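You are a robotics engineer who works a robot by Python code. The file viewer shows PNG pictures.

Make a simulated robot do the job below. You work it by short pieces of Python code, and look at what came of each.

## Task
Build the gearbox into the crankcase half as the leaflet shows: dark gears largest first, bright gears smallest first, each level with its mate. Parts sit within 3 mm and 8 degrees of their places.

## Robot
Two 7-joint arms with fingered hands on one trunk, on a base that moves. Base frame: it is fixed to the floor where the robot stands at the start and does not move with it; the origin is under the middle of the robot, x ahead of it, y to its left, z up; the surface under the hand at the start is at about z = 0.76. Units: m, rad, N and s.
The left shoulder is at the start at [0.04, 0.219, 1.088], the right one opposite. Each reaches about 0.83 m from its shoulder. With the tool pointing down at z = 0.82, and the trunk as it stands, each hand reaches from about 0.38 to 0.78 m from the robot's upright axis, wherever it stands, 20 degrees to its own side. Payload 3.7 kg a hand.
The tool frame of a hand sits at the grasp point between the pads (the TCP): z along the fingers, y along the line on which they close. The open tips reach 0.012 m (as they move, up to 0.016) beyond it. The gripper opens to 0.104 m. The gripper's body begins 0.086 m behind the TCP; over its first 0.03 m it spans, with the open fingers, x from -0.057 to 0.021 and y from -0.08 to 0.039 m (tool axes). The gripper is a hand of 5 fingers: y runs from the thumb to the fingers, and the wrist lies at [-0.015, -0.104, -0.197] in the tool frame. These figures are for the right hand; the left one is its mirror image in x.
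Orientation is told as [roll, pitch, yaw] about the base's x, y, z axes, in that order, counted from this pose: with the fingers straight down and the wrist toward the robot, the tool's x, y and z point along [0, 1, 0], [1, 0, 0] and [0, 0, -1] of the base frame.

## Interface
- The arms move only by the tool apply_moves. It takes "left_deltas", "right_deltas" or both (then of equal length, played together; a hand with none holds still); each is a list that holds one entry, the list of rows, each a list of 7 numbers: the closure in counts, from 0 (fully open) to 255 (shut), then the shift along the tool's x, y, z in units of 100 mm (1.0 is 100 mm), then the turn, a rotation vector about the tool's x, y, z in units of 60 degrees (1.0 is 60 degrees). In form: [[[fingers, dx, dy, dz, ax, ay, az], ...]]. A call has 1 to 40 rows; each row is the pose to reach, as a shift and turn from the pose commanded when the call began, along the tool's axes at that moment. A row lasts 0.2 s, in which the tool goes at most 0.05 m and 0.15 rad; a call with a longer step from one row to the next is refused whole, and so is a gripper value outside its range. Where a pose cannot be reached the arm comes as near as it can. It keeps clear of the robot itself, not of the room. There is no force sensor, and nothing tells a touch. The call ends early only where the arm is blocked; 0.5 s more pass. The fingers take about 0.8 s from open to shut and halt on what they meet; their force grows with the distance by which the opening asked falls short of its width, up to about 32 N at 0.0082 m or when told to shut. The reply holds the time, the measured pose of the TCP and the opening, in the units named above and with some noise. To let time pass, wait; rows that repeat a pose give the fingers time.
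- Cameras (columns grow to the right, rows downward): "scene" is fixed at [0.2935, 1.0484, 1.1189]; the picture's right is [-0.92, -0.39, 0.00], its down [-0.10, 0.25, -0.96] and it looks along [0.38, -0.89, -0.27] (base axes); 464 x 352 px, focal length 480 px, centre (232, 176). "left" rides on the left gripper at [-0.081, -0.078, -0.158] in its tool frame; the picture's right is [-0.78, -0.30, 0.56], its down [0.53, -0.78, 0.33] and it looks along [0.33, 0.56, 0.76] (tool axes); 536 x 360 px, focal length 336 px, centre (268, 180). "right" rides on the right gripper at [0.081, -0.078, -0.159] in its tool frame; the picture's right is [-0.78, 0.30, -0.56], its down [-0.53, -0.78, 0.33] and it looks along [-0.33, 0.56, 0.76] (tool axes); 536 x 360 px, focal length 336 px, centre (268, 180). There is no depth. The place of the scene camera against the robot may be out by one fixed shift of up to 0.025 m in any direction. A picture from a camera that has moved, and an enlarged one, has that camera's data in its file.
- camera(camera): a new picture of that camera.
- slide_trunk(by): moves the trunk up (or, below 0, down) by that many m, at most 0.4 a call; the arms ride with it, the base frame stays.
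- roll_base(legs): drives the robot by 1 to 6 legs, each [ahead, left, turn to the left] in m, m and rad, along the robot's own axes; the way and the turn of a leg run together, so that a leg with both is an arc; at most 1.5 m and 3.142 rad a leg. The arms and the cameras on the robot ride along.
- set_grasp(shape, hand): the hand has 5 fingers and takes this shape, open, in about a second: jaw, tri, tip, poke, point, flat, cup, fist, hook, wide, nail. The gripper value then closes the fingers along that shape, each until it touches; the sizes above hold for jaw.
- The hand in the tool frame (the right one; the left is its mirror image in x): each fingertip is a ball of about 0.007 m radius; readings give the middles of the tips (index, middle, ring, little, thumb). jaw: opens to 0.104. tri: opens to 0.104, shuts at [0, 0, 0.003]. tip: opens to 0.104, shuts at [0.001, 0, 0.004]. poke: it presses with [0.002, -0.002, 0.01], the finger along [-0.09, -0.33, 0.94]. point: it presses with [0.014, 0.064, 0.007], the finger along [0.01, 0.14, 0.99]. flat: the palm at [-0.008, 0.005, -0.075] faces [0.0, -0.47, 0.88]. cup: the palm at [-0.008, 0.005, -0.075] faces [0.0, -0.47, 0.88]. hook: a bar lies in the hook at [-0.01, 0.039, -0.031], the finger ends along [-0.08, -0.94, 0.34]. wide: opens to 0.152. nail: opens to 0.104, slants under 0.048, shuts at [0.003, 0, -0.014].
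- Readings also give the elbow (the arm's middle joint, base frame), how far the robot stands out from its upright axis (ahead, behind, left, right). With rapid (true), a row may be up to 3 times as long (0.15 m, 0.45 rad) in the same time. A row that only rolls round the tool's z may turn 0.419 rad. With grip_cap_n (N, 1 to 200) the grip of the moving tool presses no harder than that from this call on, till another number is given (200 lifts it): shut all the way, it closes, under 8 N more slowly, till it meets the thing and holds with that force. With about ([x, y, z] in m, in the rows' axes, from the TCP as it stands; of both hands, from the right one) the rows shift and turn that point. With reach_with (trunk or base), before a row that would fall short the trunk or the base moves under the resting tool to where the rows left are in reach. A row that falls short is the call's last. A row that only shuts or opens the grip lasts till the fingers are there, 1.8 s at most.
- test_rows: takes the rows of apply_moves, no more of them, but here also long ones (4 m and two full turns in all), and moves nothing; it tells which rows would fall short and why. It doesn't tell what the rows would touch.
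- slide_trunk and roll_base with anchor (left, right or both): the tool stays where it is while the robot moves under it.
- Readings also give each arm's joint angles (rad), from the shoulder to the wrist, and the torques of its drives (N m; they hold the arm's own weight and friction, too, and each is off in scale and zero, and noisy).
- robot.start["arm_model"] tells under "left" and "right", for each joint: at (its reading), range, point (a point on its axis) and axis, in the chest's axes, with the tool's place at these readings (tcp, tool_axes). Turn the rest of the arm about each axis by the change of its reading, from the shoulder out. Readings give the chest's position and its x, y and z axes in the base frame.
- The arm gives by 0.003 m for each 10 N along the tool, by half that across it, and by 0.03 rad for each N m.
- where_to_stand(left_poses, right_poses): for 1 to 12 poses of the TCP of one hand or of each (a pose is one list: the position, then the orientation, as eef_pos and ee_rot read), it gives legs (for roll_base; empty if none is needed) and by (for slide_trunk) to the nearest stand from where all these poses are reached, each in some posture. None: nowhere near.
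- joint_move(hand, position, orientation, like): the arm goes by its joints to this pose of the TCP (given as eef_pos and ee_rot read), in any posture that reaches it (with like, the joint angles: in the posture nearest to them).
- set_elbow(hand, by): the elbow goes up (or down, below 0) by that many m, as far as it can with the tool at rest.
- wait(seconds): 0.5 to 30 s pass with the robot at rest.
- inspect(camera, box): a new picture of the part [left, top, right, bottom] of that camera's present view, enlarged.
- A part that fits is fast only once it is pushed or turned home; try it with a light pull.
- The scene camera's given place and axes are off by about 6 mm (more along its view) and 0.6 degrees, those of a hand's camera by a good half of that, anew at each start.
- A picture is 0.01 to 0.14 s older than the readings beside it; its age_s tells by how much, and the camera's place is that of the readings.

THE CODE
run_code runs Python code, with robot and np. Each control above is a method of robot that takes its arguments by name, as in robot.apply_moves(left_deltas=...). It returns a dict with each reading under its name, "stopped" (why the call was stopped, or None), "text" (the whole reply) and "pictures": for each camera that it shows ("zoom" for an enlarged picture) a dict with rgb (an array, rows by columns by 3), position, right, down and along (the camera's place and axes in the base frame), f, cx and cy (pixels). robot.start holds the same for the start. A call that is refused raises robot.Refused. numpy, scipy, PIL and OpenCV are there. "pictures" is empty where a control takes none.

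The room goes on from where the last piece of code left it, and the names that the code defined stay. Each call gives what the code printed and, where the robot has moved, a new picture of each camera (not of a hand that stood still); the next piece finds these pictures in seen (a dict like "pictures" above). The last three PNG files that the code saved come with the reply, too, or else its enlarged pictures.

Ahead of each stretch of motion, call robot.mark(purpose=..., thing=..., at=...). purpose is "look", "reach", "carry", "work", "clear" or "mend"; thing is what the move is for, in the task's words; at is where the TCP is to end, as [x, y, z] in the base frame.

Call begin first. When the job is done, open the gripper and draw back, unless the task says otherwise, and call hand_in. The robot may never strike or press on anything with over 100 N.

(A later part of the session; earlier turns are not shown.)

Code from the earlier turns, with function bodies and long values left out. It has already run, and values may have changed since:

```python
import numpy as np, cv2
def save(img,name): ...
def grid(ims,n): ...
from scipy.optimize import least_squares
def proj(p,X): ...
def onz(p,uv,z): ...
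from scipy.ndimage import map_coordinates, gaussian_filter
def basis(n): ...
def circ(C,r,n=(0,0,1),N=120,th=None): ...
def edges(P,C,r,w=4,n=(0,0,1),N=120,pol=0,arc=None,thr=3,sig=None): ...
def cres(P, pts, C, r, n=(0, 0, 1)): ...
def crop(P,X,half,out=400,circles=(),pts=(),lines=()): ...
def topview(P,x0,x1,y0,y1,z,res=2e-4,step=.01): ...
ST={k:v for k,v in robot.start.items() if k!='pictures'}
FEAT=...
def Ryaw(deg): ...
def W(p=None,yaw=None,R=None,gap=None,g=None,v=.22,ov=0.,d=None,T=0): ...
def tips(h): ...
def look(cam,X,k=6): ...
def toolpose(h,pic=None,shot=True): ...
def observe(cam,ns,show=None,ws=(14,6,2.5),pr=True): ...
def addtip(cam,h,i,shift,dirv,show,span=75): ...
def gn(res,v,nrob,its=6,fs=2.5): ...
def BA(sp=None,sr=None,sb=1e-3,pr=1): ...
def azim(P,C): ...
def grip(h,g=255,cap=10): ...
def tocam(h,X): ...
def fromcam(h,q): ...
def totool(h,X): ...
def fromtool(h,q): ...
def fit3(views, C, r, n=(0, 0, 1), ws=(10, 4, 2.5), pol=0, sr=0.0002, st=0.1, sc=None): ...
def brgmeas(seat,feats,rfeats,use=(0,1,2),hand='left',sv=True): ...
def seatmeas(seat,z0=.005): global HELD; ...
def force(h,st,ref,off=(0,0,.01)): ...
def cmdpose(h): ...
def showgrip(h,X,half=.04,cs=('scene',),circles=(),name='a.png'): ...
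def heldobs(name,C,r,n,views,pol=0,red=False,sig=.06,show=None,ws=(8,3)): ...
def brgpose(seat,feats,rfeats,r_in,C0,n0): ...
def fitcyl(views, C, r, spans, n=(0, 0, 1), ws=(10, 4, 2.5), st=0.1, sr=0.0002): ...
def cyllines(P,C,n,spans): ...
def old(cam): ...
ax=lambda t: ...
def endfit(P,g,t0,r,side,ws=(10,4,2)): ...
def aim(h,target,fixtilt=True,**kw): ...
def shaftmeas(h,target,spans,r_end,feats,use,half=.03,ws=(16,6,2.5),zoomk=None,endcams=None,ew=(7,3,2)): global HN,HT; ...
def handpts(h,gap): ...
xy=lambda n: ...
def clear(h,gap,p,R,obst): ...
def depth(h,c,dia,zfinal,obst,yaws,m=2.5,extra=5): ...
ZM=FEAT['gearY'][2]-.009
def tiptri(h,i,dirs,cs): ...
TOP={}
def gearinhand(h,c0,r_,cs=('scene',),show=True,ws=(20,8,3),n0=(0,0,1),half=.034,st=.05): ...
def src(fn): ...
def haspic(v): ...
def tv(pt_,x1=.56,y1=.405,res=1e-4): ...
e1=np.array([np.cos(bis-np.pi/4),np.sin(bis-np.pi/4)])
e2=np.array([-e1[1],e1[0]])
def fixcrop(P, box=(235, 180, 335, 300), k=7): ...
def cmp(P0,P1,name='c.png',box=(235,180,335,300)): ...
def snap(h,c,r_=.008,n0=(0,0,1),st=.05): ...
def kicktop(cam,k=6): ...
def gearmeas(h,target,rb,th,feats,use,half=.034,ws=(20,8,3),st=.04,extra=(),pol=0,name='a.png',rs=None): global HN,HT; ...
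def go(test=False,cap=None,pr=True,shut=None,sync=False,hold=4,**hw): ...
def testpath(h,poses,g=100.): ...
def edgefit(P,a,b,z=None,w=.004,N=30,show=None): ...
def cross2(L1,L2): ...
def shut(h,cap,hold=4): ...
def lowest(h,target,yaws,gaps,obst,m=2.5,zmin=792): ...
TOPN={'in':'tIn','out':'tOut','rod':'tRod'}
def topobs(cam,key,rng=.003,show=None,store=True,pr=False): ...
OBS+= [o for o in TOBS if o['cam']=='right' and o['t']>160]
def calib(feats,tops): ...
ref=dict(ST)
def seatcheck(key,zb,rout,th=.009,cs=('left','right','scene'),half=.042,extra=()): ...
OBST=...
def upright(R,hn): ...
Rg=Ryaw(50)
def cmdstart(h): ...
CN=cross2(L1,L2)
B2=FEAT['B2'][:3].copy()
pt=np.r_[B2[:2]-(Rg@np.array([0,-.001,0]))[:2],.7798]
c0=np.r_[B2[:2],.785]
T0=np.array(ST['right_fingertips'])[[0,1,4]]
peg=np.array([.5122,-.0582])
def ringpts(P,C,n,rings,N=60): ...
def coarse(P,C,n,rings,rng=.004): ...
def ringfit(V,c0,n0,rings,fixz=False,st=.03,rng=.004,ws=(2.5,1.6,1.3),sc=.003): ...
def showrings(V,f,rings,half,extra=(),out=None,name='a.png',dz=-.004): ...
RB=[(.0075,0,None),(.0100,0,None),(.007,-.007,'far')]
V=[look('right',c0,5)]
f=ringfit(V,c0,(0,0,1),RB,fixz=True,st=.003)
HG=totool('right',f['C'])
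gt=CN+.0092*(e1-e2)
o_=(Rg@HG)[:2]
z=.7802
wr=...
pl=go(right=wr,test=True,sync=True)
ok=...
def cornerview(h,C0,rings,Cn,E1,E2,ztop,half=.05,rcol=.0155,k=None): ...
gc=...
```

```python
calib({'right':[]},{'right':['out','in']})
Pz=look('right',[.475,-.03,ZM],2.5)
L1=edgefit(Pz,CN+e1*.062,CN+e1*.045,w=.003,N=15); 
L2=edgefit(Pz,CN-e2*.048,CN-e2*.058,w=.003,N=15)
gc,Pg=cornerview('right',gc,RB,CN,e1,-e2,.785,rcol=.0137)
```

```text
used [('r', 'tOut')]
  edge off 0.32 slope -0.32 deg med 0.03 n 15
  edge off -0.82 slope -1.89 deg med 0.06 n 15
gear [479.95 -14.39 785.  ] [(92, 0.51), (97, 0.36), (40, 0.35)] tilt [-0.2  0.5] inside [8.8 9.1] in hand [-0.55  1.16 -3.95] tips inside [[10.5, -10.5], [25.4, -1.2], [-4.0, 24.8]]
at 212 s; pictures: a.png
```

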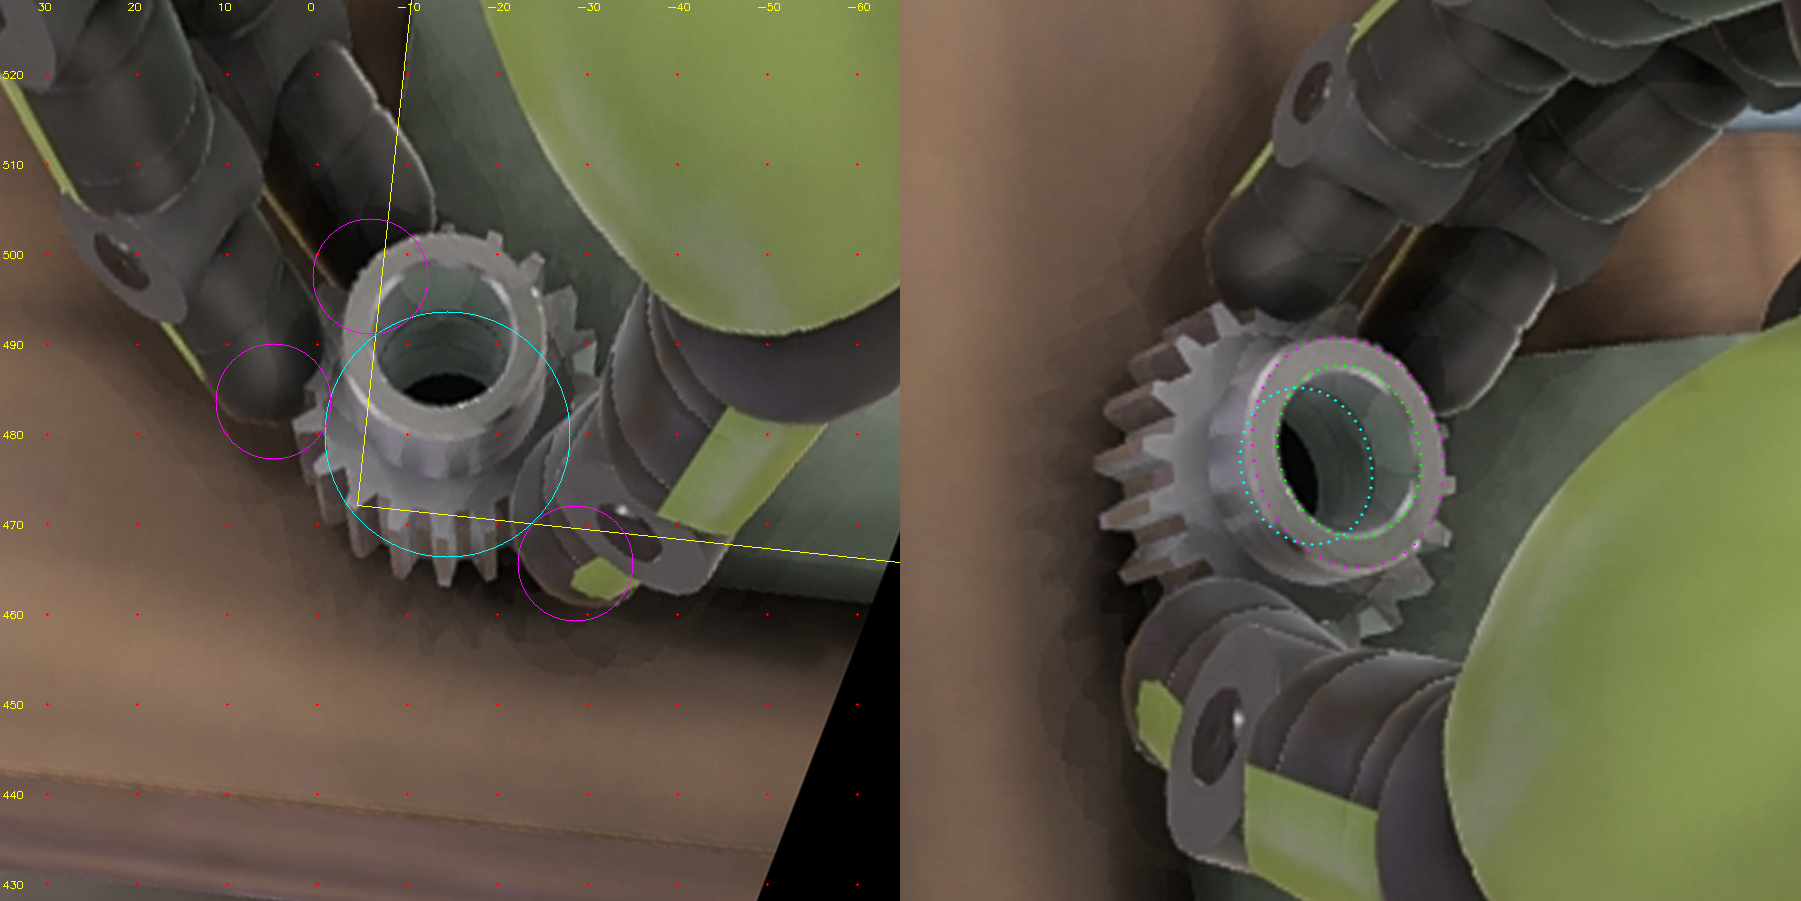

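```python
p,R=toolpose('right'); d=np.r_[-.0026*e1+.0024*e2,0]; gc2=gc+d
robot.mark(purpose='reach',thing='smallest bright gear',at=[float(x) for x in np.r_[gc2[:2],.777]])
go(right=[W(d=d,T=.4),W(gap=.033,T=.4),W(d=np.r_[(Rg@np.array([-.0005,.0012,0]))[:2],-.0048],T=.4,ov=.3)])
calib({},{'right':['out','in']})
Pz=look('right',[.475,-.03,ZM],2.5)
L1=edgefit(Pz,CN+e1*.062,CN+e1*.045,w=.003,N=15); L2=edgefit(Pz,CN-e2*.048,CN-e2*.056,w=.003,N=15)
gc,Pg=cornerview('right',gc2,RB,CN,e1,-e2,.785,rcol=.0137)
```

```text
right t 214.0 n 6 at [477.79  -9.98 775.54] rpy [-0.01  0.15 49.86] err [ 0.19  1.68 -0.71] [-0.1   0.13  0.03] gap 0.0326 stopped None
   used [('r', 'tOut')]
  edge off -0.34 slope -0.05 deg med 0.05 n 15
  edge off 0.04 slope 0.18 deg med 0.07 n 15
gear [477.15 -11.05 785.  ] [(92, 0.49), (93, 0.28), (37, 0.15)] tilt [-0.   0.1] inside [5.7 6.1] in hand [-0.3  -1.33 -9.39] tips inside [[11.9, -19.0], [27.2, -8.4], [-6.8, 25.0]]
at 214 s; pictures: scene, right, a.png
```

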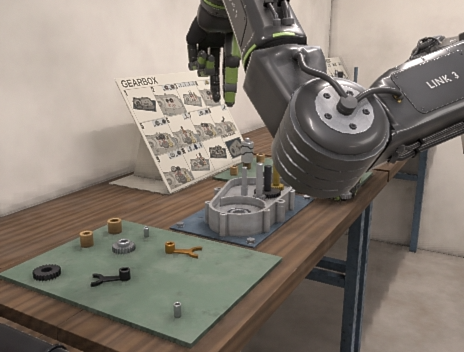

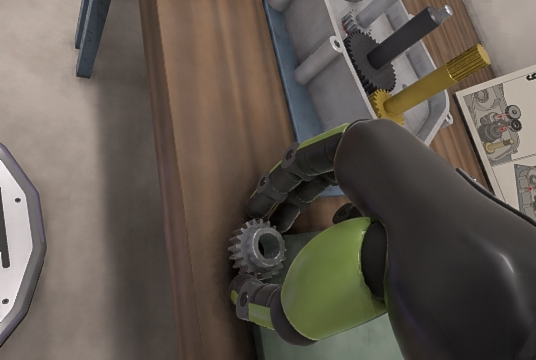

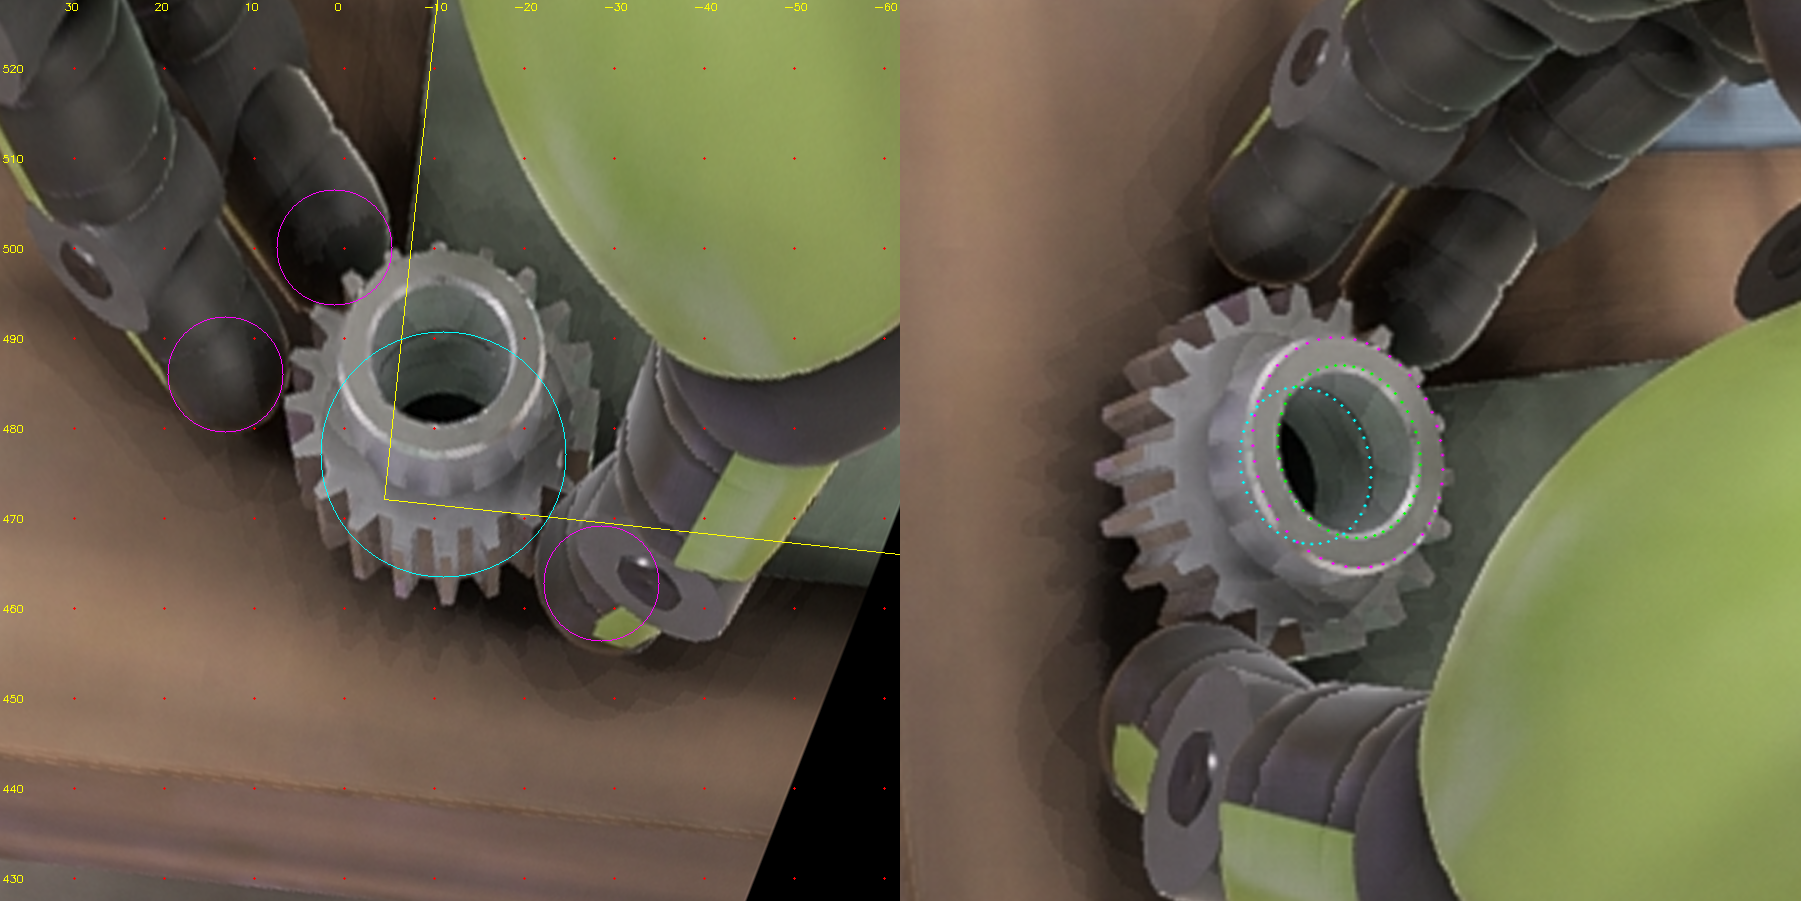

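```python
go(right=[W(d=[0,0,.0024],T=.2)],shut='right',cap=8,hold=4)
V=[look('right',gc,5)]; f=ringfit(V,gc,(0,0,1),RB,st=.03); print(f, 'in hand',totool('right',f['C'])*1000,(np.array(ST['right_fingertips'])[[0,1,4]]*1000).round(1).tolist())
V=showgrip('right',f['C'],.04,cs=(),circles=[(f['C'],.0075,f['n'])])
```

```text
right t 216.3 n 2 at [477.07 -10.62 777.19] rpy [-0.03  0.13 49.88] err [-0.69 -0.77 -0.81] [ 0.   -0.03  0.02] gap 0.0236 stopped None
{'C': array([ 0.4767, -0.0095,  0.7851]), 'n': array([-0.0075,  0.0196,  0.9998]), 'tilt': array([-0.4308,  1.1244]), 'med': [(89, 0.41), (90, 0.32), (39, 0.07)]} in hand [ 0.9768  0.6509 -7.8761] [[8.2, 19.1, 4.0], [-8.7, 18.1, 3.7], [1.0, -19.6, 3.5]]
at 216 s; pictures: scene, right, a.png
```

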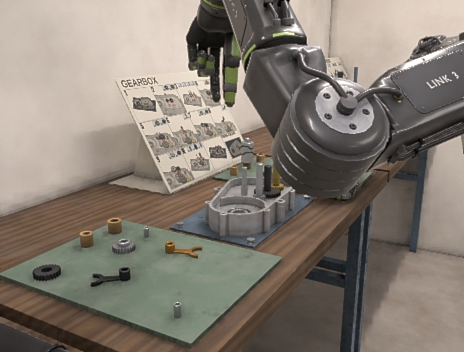

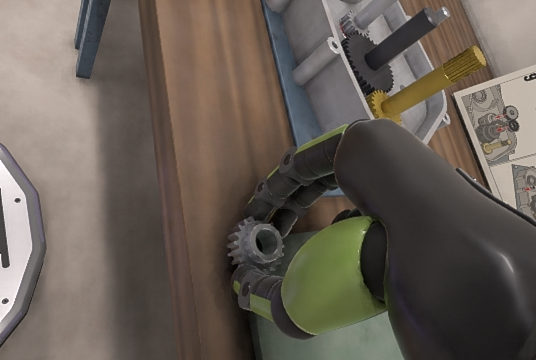

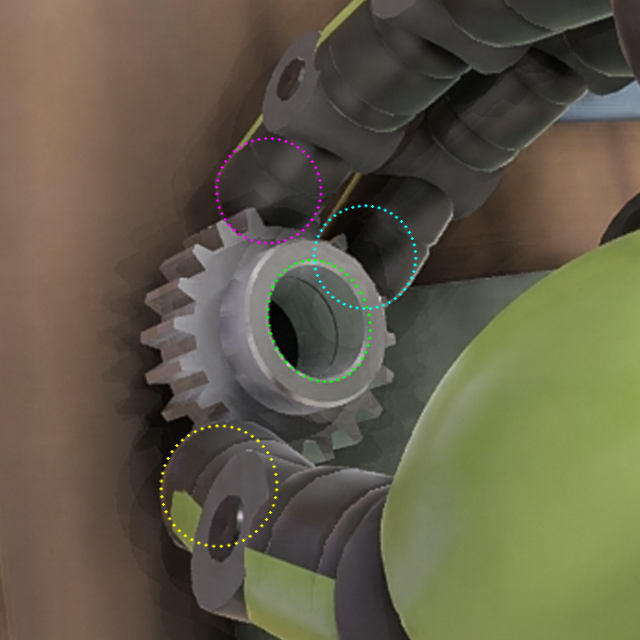

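```python
HT=totool('right',f['C']-f['n']*.016); HN=toolpose('right')[1].T@f['n']
Rp=upright(Ryaw(45),HN); pt=TOP['in']+[0,0,.008]-Rp@HT
wr=[W(d=[.002,0,.02],T=.5),W([.55,.04,.89],v=.2,ov=.5),W(np.r_[pt[:2],.905],R=Rp,ov=.6,v=.18),W(pt,v=.07,ov=.15,T=.5)]
pl=go(right=wr,test=True,sync=True); cl=[round(clear('right',24,q[0]*1000,q[1],OBST)) for q in pl['right'][1]]; print(np.round([q[0]*1000 for q in pl['right'][1]]).tolist(),cl)
def ringmeas(h,target,rings,th,use,half=.034,rs=.006,st=.04,rng=.003,extra=(),kk=None):
    global HT,HN
    p,R=toolpose(h); n=R@HN; c0=p+R@HT+n*th
    V=[look(c,c0-n*.004,(kk or 3.6) if c==h else 6) for c in use]
    f=ringfit(V,c0,n,rings,st=st,rng=rng); b=f['C']-f['n']*th
    print('underside-target',np.round((b-target)*1000,2),'tilt',np.round(f['tilt'],2),f['med'],'in hand',np.round(totool(h,b)*1000,2),'was',np.round(HT*1000,2))
    HT=totool(h,b); HN=R.T@f['n']; showrings(V,f,rings,half,[(target,rs)]+list(extra),dz=-th*.7); return f,V
```

```text
12 rows every row is in reach
[[479.0, -12.0, 784.0], [483.0, -10.0, 797.0], [496.0, 0.0, 818.0], [516.0, 16.0, 844.0], [545.0, 45.0, 871.0], [574.0, 78.0, 892.0], [595.0, 106.0, 899.0], [612.0, 130.0, 902.0], [623.0, 146.0, 905.0], [625.0, 149.0, 902.0], [625.0, 149.0, 892.0], [625.0, 149.0, 887.0]] [67, 66, 60, 51, 30, 20, 29, 21, 25, 22, 14, 10]
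at 216 s; pictures: scene
```

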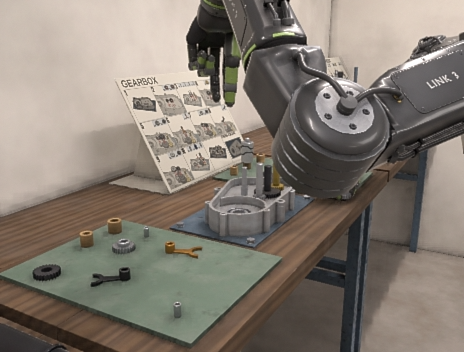

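```python
robot.mark(purpose='carry',thing='smallest bright gear',at=[float(x) for x in pt])
go(right=wr,sync=True)
CALR2=({'right':['dowF','crankI','dowN'],'left':['dowF','dowN','crankI']},{'left':['out','rod'],'right':['out','rod']})
calib(*CALR2)
f,V=ringmeas('right',TOP['in'],RB,.016,['right','left'],rs=.0057)
```

```text
right t 219.0 n 12 at [623.27 150.95 888.38] rpy [ 0.85 -0.67 45.34] err [-1.86  1.49  1.63] [ 0.04 -0.28  0.34] gap 0.0222 stopped None
   used [('r', 'crankI'), ('r', 'dowN'), ('l', 'dowF'), ('l', 'dowN'), ('l', 'crankI'), ('r', 'tOut'), ('r', 'tRod')]
underside-target [-1.72  2.33  9.56] tilt [-0.6  -1.12] [(94, 0.43), (96, 0.31), (39, 0.09), (95, 0.31), (92, 0.28), (38, 0.24)] in hand [0.75 0.44 8.66] was [0.69 0.53 8.12]
at 219 s; pictures: scene, right, a.png
```

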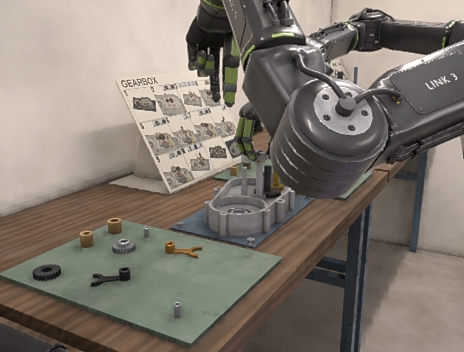

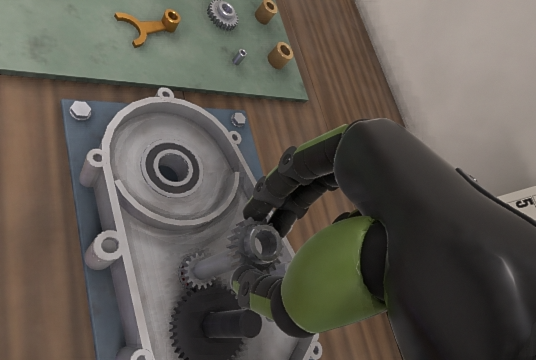

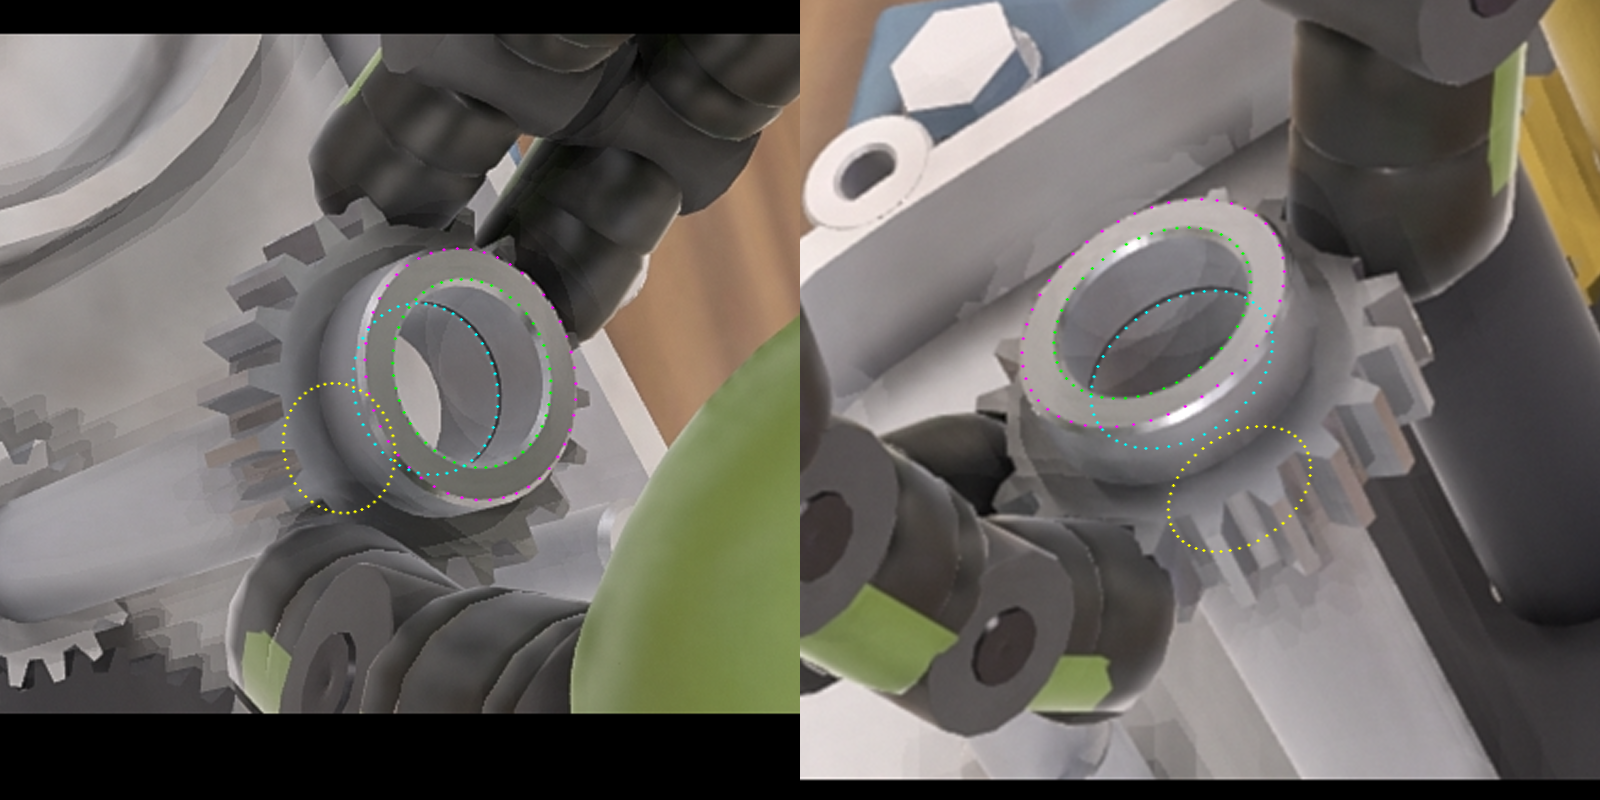

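```python
w=aim('right',TOP['in']+[0,0,.0025],T=.5)
go(right=[w])
calib(*CALR2)
f,V=ringmeas('right',TOP['in'],RB,.016,['right','left'],rs=.0057)
Ps=look('scene',f['C'],6); save(crop(Ps,f['C']-[0,0,.012],.035,700,[(f['C'],.01,f['n']),(f['C']-f['n']*.016,.01625,f['n']),(TOP['in'],.0057)],lines=[(TOP['in']+[s*.0067*.94,s*.0067*.35,-.002],TOP['in']+[s*.0067*.94,s*.0067*.35,-.03]) for s in(-1,1)]),'b.png')
```

```text
right t 219.9 n 3 at [625.32 149.3  881.97] rpy [ 0.71  0.41 45.33] err [ 0.03 -0.34  0.16] [ 0.24  0.06 -0.02] gap 0.0222 stopped None
   used [('r', 'crankI'), ('r', 'dowN'), ('l', 'dowF'), ('l', 'dowN'), ('l', 'crankI'), ('r', 'tOut')]
underside-target [0.01 0.21 2.13] tilt [ 0.09 -0.27] [(95, 0.42), (96, 0.19), (40, 0.13), (93, 0.24), (88, 0.26), (38, 0.16)] in hand [0.69 0.53 8.78] was [0.75 0.44 8.66]
at 220 s; pictures: scene, right, a.png, b.png
```

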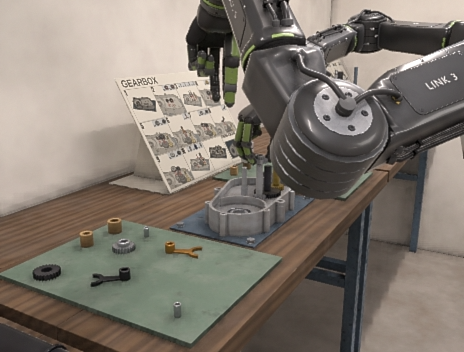

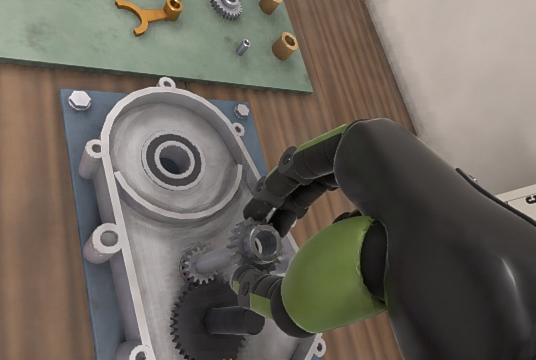

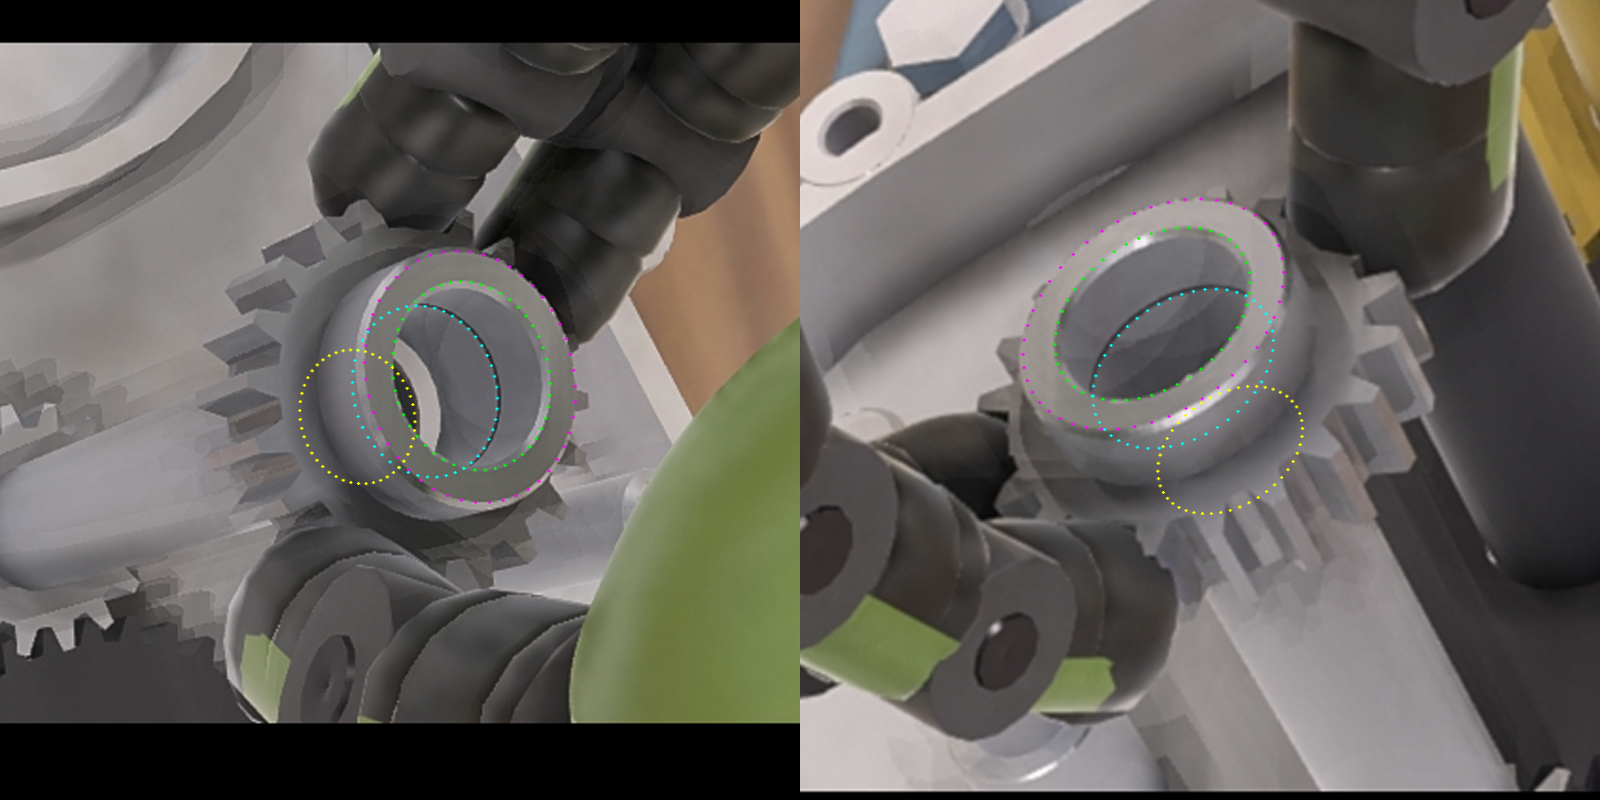

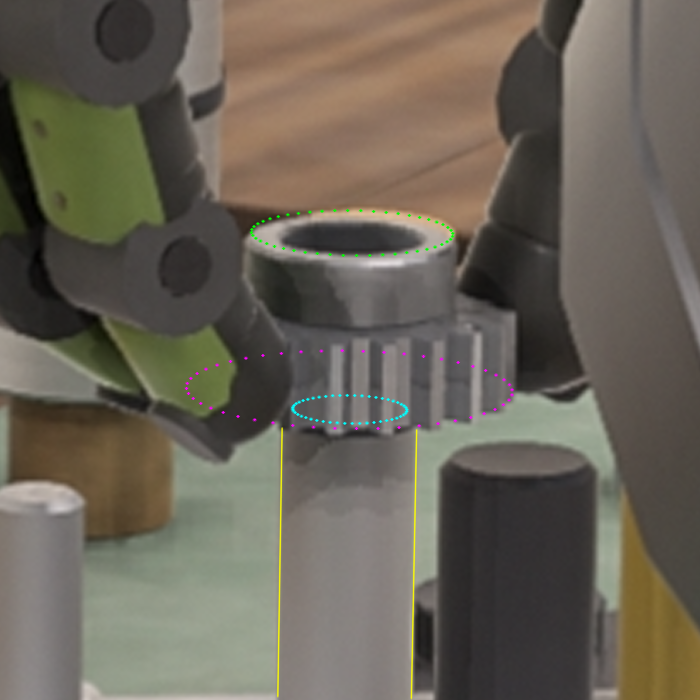

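```python
def thread(h,key,rings,th,cal,use,first=.007,corr_=(0,0),rs=.0057,half=.034,kk=None):
    H0=HT.copy(); ref=dict(ST)
    go(**{h:[W(d=[corr_[0],corr_[1],-first],T=.6)]}); calib(*cal)
    f,V=ringmeas(h,TOP[key],rings,th,use,rs=rs,half=half,kk=kk); b=f['C']-f['n']*th-TOP[key]; F=force(h,ST,ref)[0]; print('force',F)
    return f,b,(b[2]<-.003 and abs(HT[2]-H0[2])<.001 and np.abs(f['tilt']).max()<2.5)
f,b,ok=thread('right','in',RB,.016,CALR2,['right','left'],corr_=(0,-.0002)); print(ok)
p,R=toolpose('right'); print([(z,round(min(clear('right',g_,np.r_[p[:2]*1000,z],R,OBST) for g_ in(22,31)),1)) for z in range(870,812,-4)])
```

```text
right t 221.0 n 3 at [624.81 148.4  874.24] rpy [ 0.73  0.34 45.23] err [-0.39 -1.19 -0.31] [ 0.07 -0.04 -0.1 ] gap 0.0225 stopped None
   used [('r', 'crankI'), ('r', 'dowN'), ('l', 'dowF'), ('l', 'dowN'), ('l', 'crankI'), ('r', 'tOut'), ('r', 'tRod')]
underside-target [ 0.05 -1.02 -4.08] tilt [ 0.42 -0.53] [(91, 0.36), (98, 0.27), (31, 0.11), (93, 0.23), (87, 0.19), (27, 0.09)] in hand [0.81 0.43 8.52] was [0.69 0.53 8.78]
force [ 0.6  0.3 -0.8]
True
[(870, np.float64(4.4)), (866, np.float64(4.4)), (862, np.float64(4.4)), (858, np.float64(4.4)), (854, np.float64(4.4)), (850, np.float64(4.4)), (846, np.float64(4.4)), (842, np.float64(4.4)), (838, np.float64(4.4)), (834, np.float64(4.4)), (830, np.float64(4.1)), (826, np.float64(3.9)), (822, np.float64(0.7)), (818, np.float64(-3.0)), (814, np.float64(-7.0))]
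at 221 s; pictures: scene, right, a.png
```

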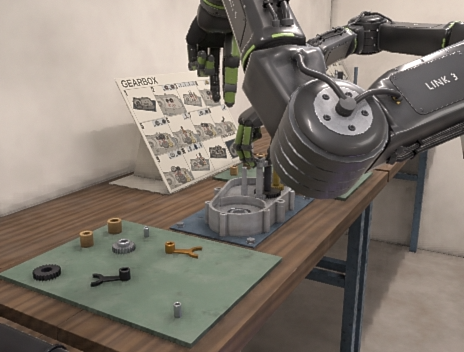

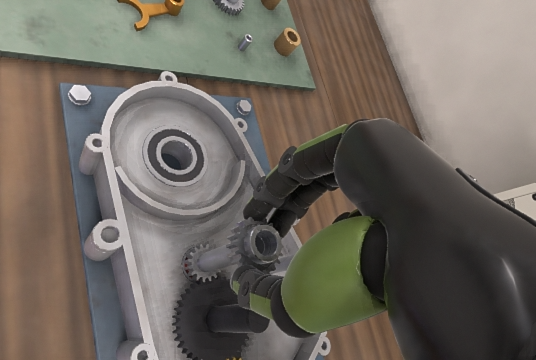

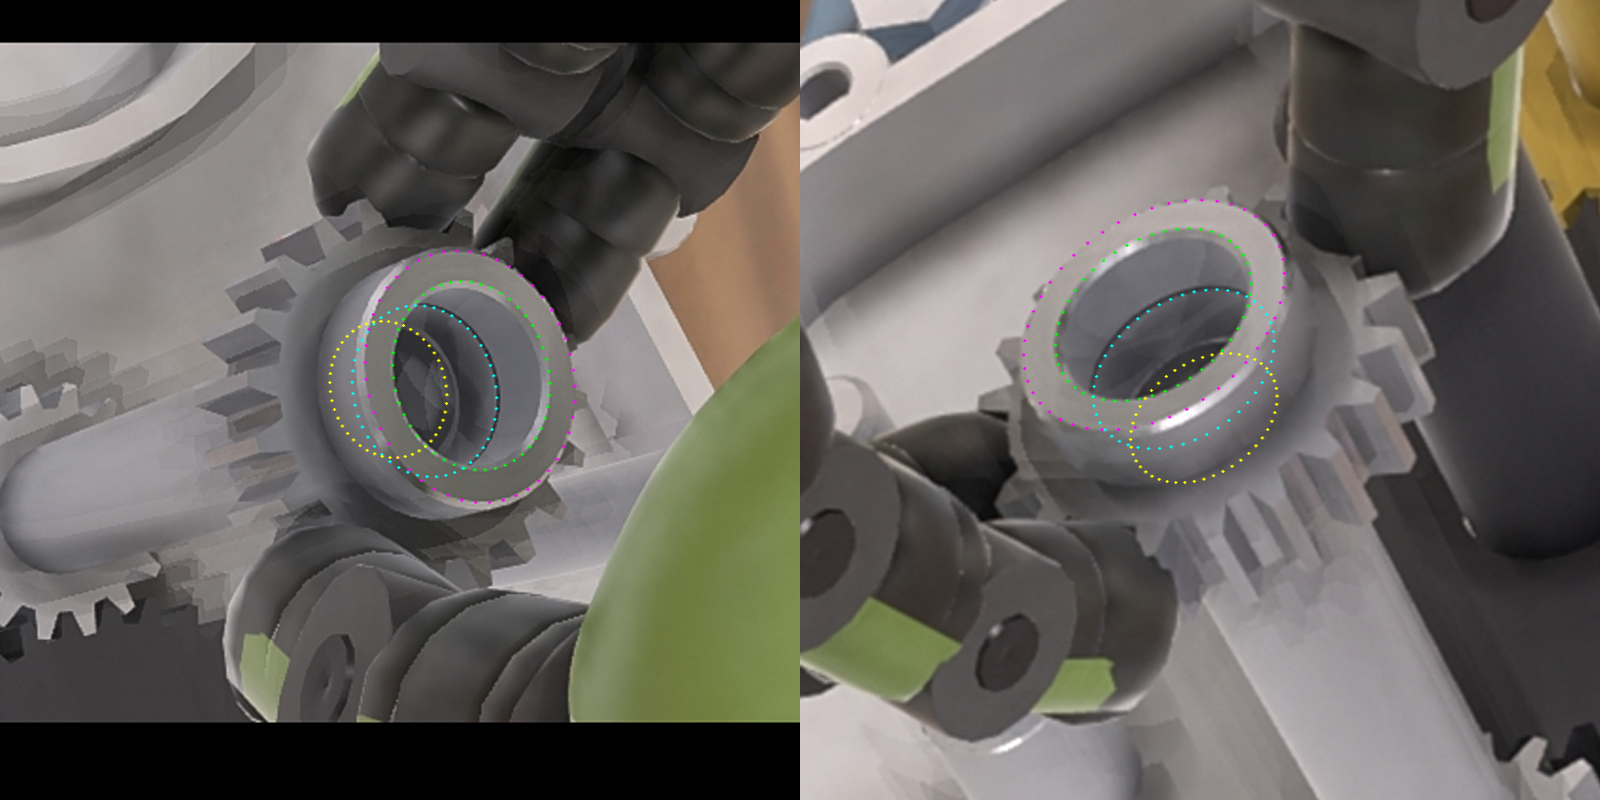

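```python
p,R=toolpose('right')
robot.mark(purpose='carry',thing='smallest bright gear',at=[float(p[0]),float(p[1]),.826])
go(right=[W(d=[0,.0008,.826-p[2]],v=.07)])
print(force('right',ST,ref))
robot.mark(purpose='clear',thing='smallest bright gear',at=[float(p[0]),float(p[1]),.895])
go(right=[W(gap=.031,T=.5),W(d=[0,0,.07],v=.14)])
calib(CALR2[0],{'left':['in','rod'],'right':['in','out']})
V=seatcheck('in',.8015,.01625,half=.035,extra=[(np.r_[TOP['in'][:2],.8175],.01)])
```

```text
right t 222.6 n 6 at [624.71 151.19 824.53] rpy [ 0.72  0.51 45.37] err [-0.68  1.86 -1.47] [-0.12  0.12  0.12] gap 0.0239 stopped None
(array([-1.2,  1.7,  0.8]), array([-0.11,  0.96,  0.01, -0.45,  0.17,  0.13, -0.1 ]))
right t 224.8 n 7 at [624.79 149.76 896.96] rpy [ 0.75  0.38 45.39] err [ 0.08 -1.44  2.43] [ 0.12 -0.07  0.02] gap 0.0307 stopped None
   used [('r', 'crankI'), ('r', 'dowN'), ('l', 'dowF'), ('l', 'dowN'), ('l', 'crankI'), ('l', 'tIn'), ('r', 'tIn'), ('r', 'tOut')]
at 225 s; pictures: scene, right, a.png
```

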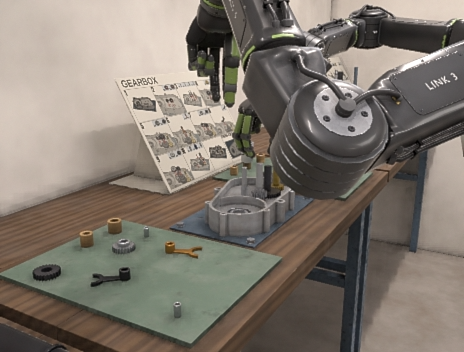

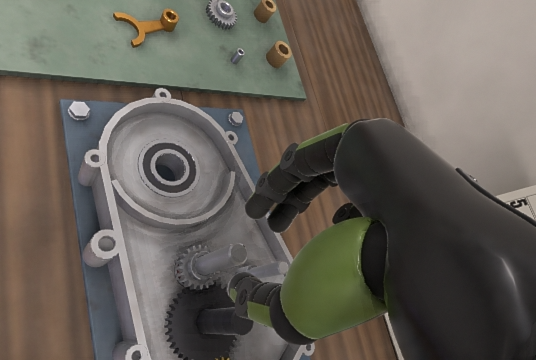

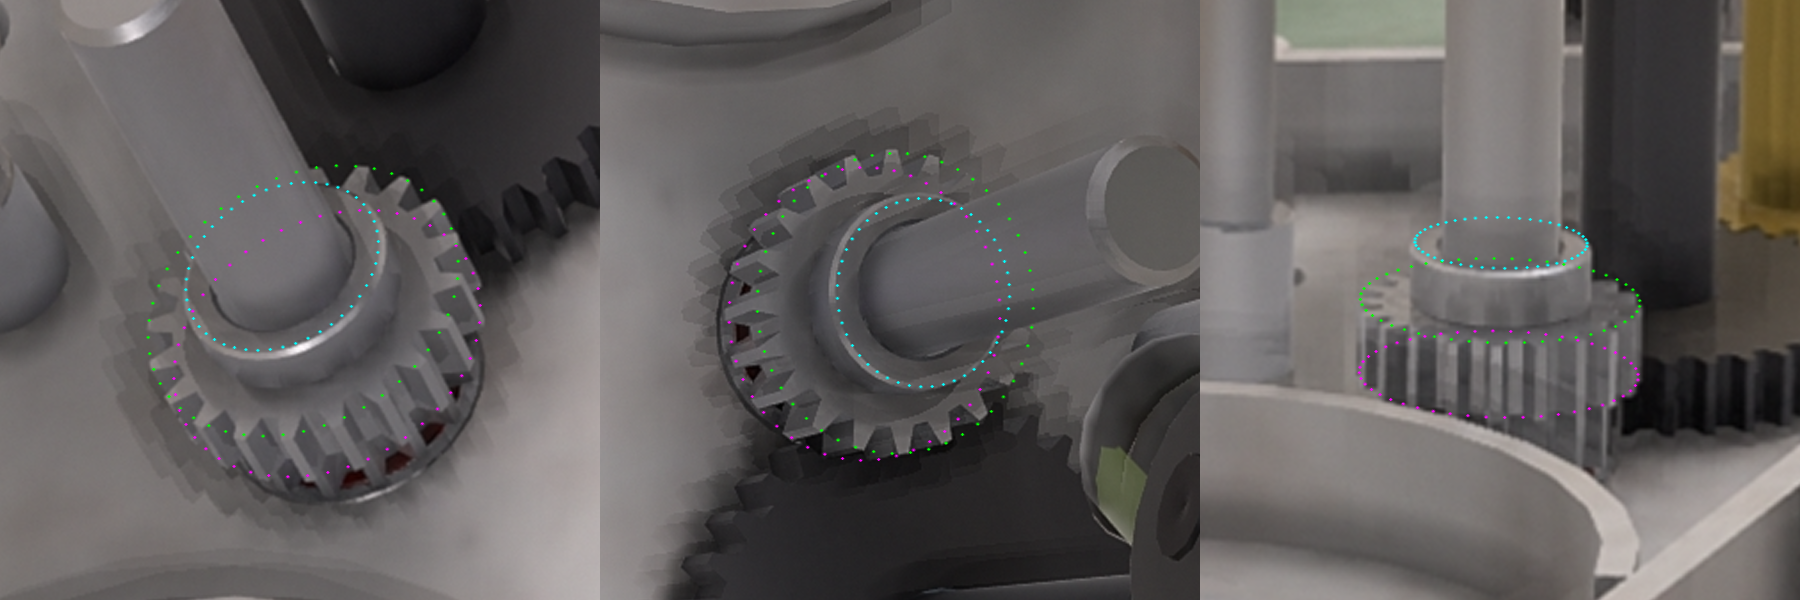

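```python
def resettop(key):
    OBS[:]=[o for o in OBS if not(o['n']==TOPN[key] and o['t']<ST['time_s'])]
topobs('scene','in',pr=True); resettop('in'); BA(pr=0); print(FEAT['tIn']*1000,FEAT['tOut']*1000)
D2=FEAT['D2'][:3].copy(); R1=Ryaw(-30); p,R=toolpose('right')
pt=np.r_[D2[:2],.7835]
wr=[W([.66,.03,.905],v=.22,R=Ryaw(8)),W(np.r_[pt[:2],.83],R=R1,gap=.058,ov=.55,v=.2),W(pt,v=.1,ov=.3)]
pl=go(right=wr,test=True,sync=True); print(np.round([q[0]*1000 for q in pl['right'][1]]).tolist())
cl=[round(clear('right',(1-q[2]/255)*104,q[0]*1000,q[1],OBST+[(771.8,-155.6,17,855),(781,-84,12.5,792),(600,-54,12,793)]),0) for q in pl['right'][1]]; print(cl)
```

```text
scene in shift mm [-0.12  0.07] q 1.86
[625.0377 150.7072 870.5977   5.6756] [620.416  110.9421 856.745    7.1668]
19 rows every row is in reach
[[626.0, 144.0, 895.0], [629.0, 136.0, 896.0], [632.0, 124.0, 897.0], [636.0, 110.0, 898.0], [641.0, 94.0, 899.0], [647.0, 73.0, 898.0], [654.0, 49.0, 894.0], [661.0, 23.0, 887.0], [668.0, -3.0, 879.0], [673.0, -25.0, 869.0], [678.0, -42.0, 859.0], [681.0, -57.0, 849.0], [685.0, -70.0, 841.0], [687.0, -80.0, 834.0], [688.0, -86.0, 826.0], [689.0, -87.0, 814.0], [689.0, -87.0, 800.0], [689.0, -87.0, 788.0], [689.0, -87.0, 784.0]]
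[np.float64(17.0), np.float64(16.0), np.float64(19.0), np.float64(24.0), np.float64(17.0), np.float64(14.0), np.float64(18.0), np.float64(35.0), np.float64(55.0), np.float64(65.0), np.float64(66.0), np.float64(57.0), np.float64(51.0), np.float64(40.0), np.float64(33.0), np.float64(30.0), np.float64(30.0), np.float64(30.0), np.float64(30.0)]
at 225 s; pictures: scene, 1358_zoom.png
```

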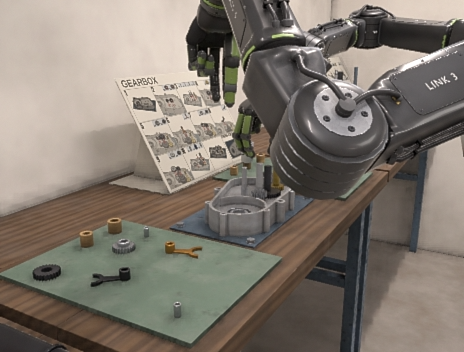

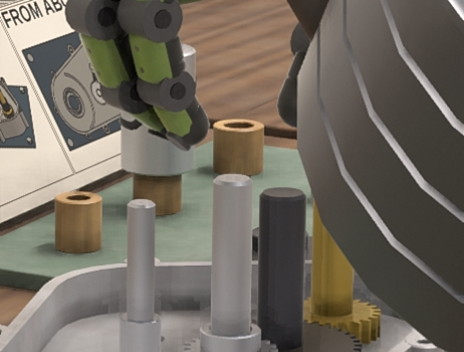

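```python
robot.mark(purpose='reach',thing='second dark gear',at=[float(x) for x in pt])
go(right=wr,sync=True)
observe('right',['D2'],ws=(30,12,4,2.5)); observe('right',['B4','drumH'],ws=(20,8,3)); BA(pr=0)
RD=[(.009,0,None),(.01175,0,None),(.0085,-.007,'far')]
c0=np.r_[FEAT['D2'][:2],.785]; V=[look('right',c0,5)]; f=ringfit(V,c0,(0,0,1),RD,fixz=True,st=.003); print(f,totool('right',f['C'])*1000,toolpose('right')[0]*1000); showrings(V,f,RD,.02)
```

```text
right t 229.1 n 19 at [686.95 -85.87 784.21] rpy [  0.05  -0.1  -30.2 ] err [-1.68  1.27  0.71] [-0.01 -0.11 -0.2 ] gap 0.0564 stopped None
right D2 ok [0.17 1.56] dr -0.06 med 0.13 [120]
right B4 BAD [-0.11  0.12] dr -3.75 med 0.94 [31]
right drumH out of view
{'C': array([ 0.6885, -0.0871,  0.785 ]), 'n': array([-0.0024, -0.0025,  1.    ]), 'tilt': array([-0.1347, -0.1428]), 'med': [(71, 0.43), (28, 0.41), (39, 0.58)]} [ 0.6756  1.7257 -0.1767] [686.7157 -86.8009 784.8196]
at 229 s; pictures: scene, right, a.png
```

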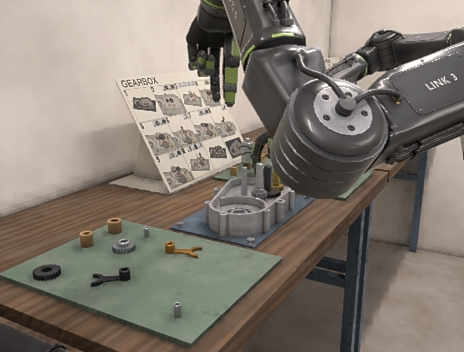

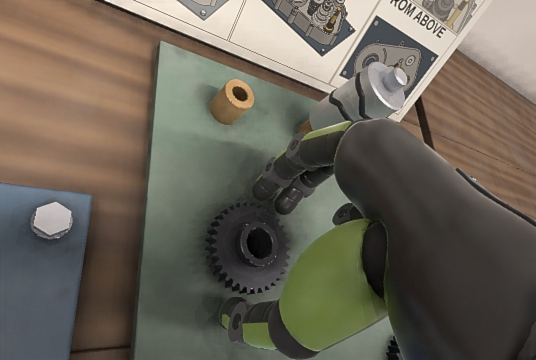

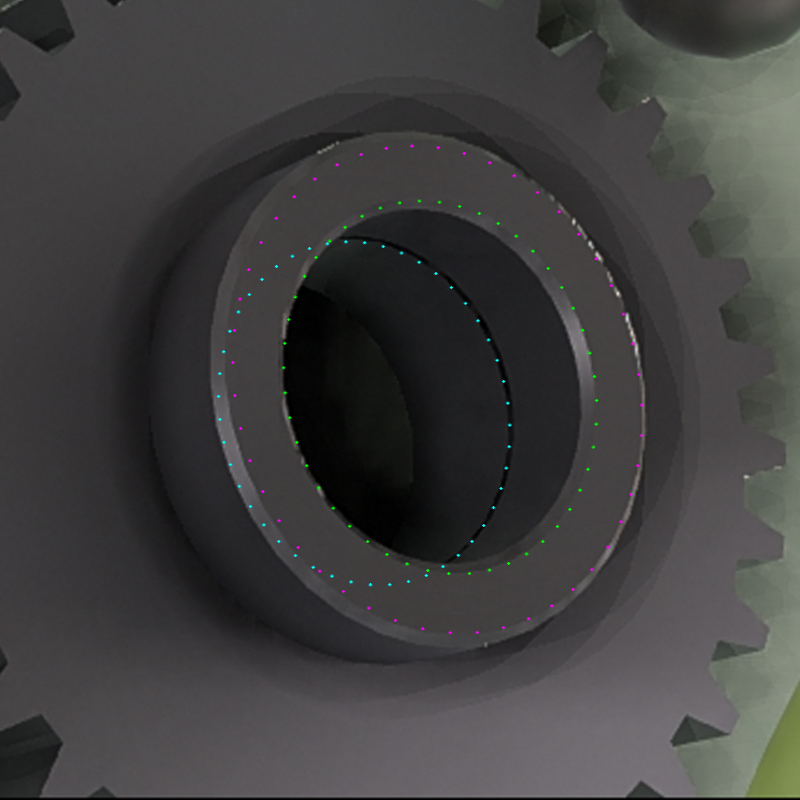

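```python
RD=[(.0085,-.0005,None),(.0125,-.0005,None),(.0085,-.007,'far')]
f=ringfit(V,c0,(0,0,1),RD,fixz=True,st=.003); print(f)
p,R=toolpose('right'); pt=np.r_[f['C'][:2]-(R1@np.array([0,-.0012,0]))[:2],.7797]
go(right=[W(pt,R=R1,gap=.055,T=.5)],shut='right',cap=3,hold=3)
V=[look('right',c0,5)]; f=ringfit(V,c0,(0,0,1),RD,fixz=True,st=.003); HG=totool('right',f['C']); print(f,HG*1000); HG[2]=0; showrings(V,f,RD,.02)
CR=np.array([.4453,-.2624]); Rg=Ryaw(-59.5); gt=CR+.0115*(e1+e2); z=.7802
wr=[W(np.r_[np.array([.575,-.125])-(Ryaw(-40)@HG)[:2],z],R=Ryaw(-40),v=.14),W(np.r_[gt-(Rg@HG)[:2],z],R=Rg,v=.14,ov=.55)]
pl=go(right=wr,test=True,sync=True); T0=np.array(ST['right_fingertips'])[[0,1,4]]
OB=np.array([[596.3,-209.3,20.5],[600,-54,12],[505.3,-117.8,3],[691.4,-209.1,20]])/1000
for q in pl['right'][1]:
    g_=(q[0]+q[1]@HG)[:2]; Tt=(T0@q[1].T+q[0])[:,:2]
    print(np.round(g_*1000),'gear gap',np.round((np.linalg.norm(OB[:,:2]-g_,axis=1)-OB[:,2]-.026).min()*1000),'tip gap',np.round((np.linalg.norm(OB[None,:,:2]-Tt[:,None],axis=2)-OB[:,2]-.01).min()*1000))
```

```text
{'C': array([ 0.6887, -0.0869,  0.785 ]), 'n': array([-0.0006,  0.0023,  1.    ]), 'tilt': array([-0.0362,  0.1328]), 'med': [(98, 0.39), (98, 0.21), (40, 0.14)]}
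right t 231.2 n 3 at [690.52 -87.74 780.59] rpy [  0.05  -0.17 -30.2 ] err [ 0.79 -0.2   0.89] [-0.04 -0.17 -0.2 ] gap 0.0415 stopped None
{'C': array([ 0.6883, -0.0871,  0.785 ]), 'n': array([0.0006, 0.0008, 1.    ]), 'tilt': array([0.0366, 0.0449]), 'med': [(99, 0.27), (96, 0.37), (40, 0.18)]} [-0.5741 -2.1878 -4.4205]
13 rows every row is in reach
[682. -90.] gear gap 52.0 tip gap 39.0
[666. -95.] gear gap 39.0 tip gap 26.0
[ 643. -103.] gear gap 27.0 tip gap 15.0
[ 615. -114.] gear gap 24.0 tip gap 21.0
[ 584. -131.] gear gap 33.0 tip gap 22.0
[ 556. -150.] gear gap 26.0 tip gap 10.0
[ 535. -169.] gear gap 27.0 tip gap 13.0
[ 517. -188.] gear gap 35.0 tip gap 23.0
[ 500. -207.] gear gap 50.0 tip gap 43.0
[ 484. -224.] gear gap 67.0 tip gap 64.0
[ 470. -239.] gear gap 83.0 tip gap 83.0
[ 461. -249.] gear gap 94.0 tip gap 96.0
[ 458. -252.] gear gap 98.0 tip gap 101.0
at 231 s; pictures: scene, right, a.png
```

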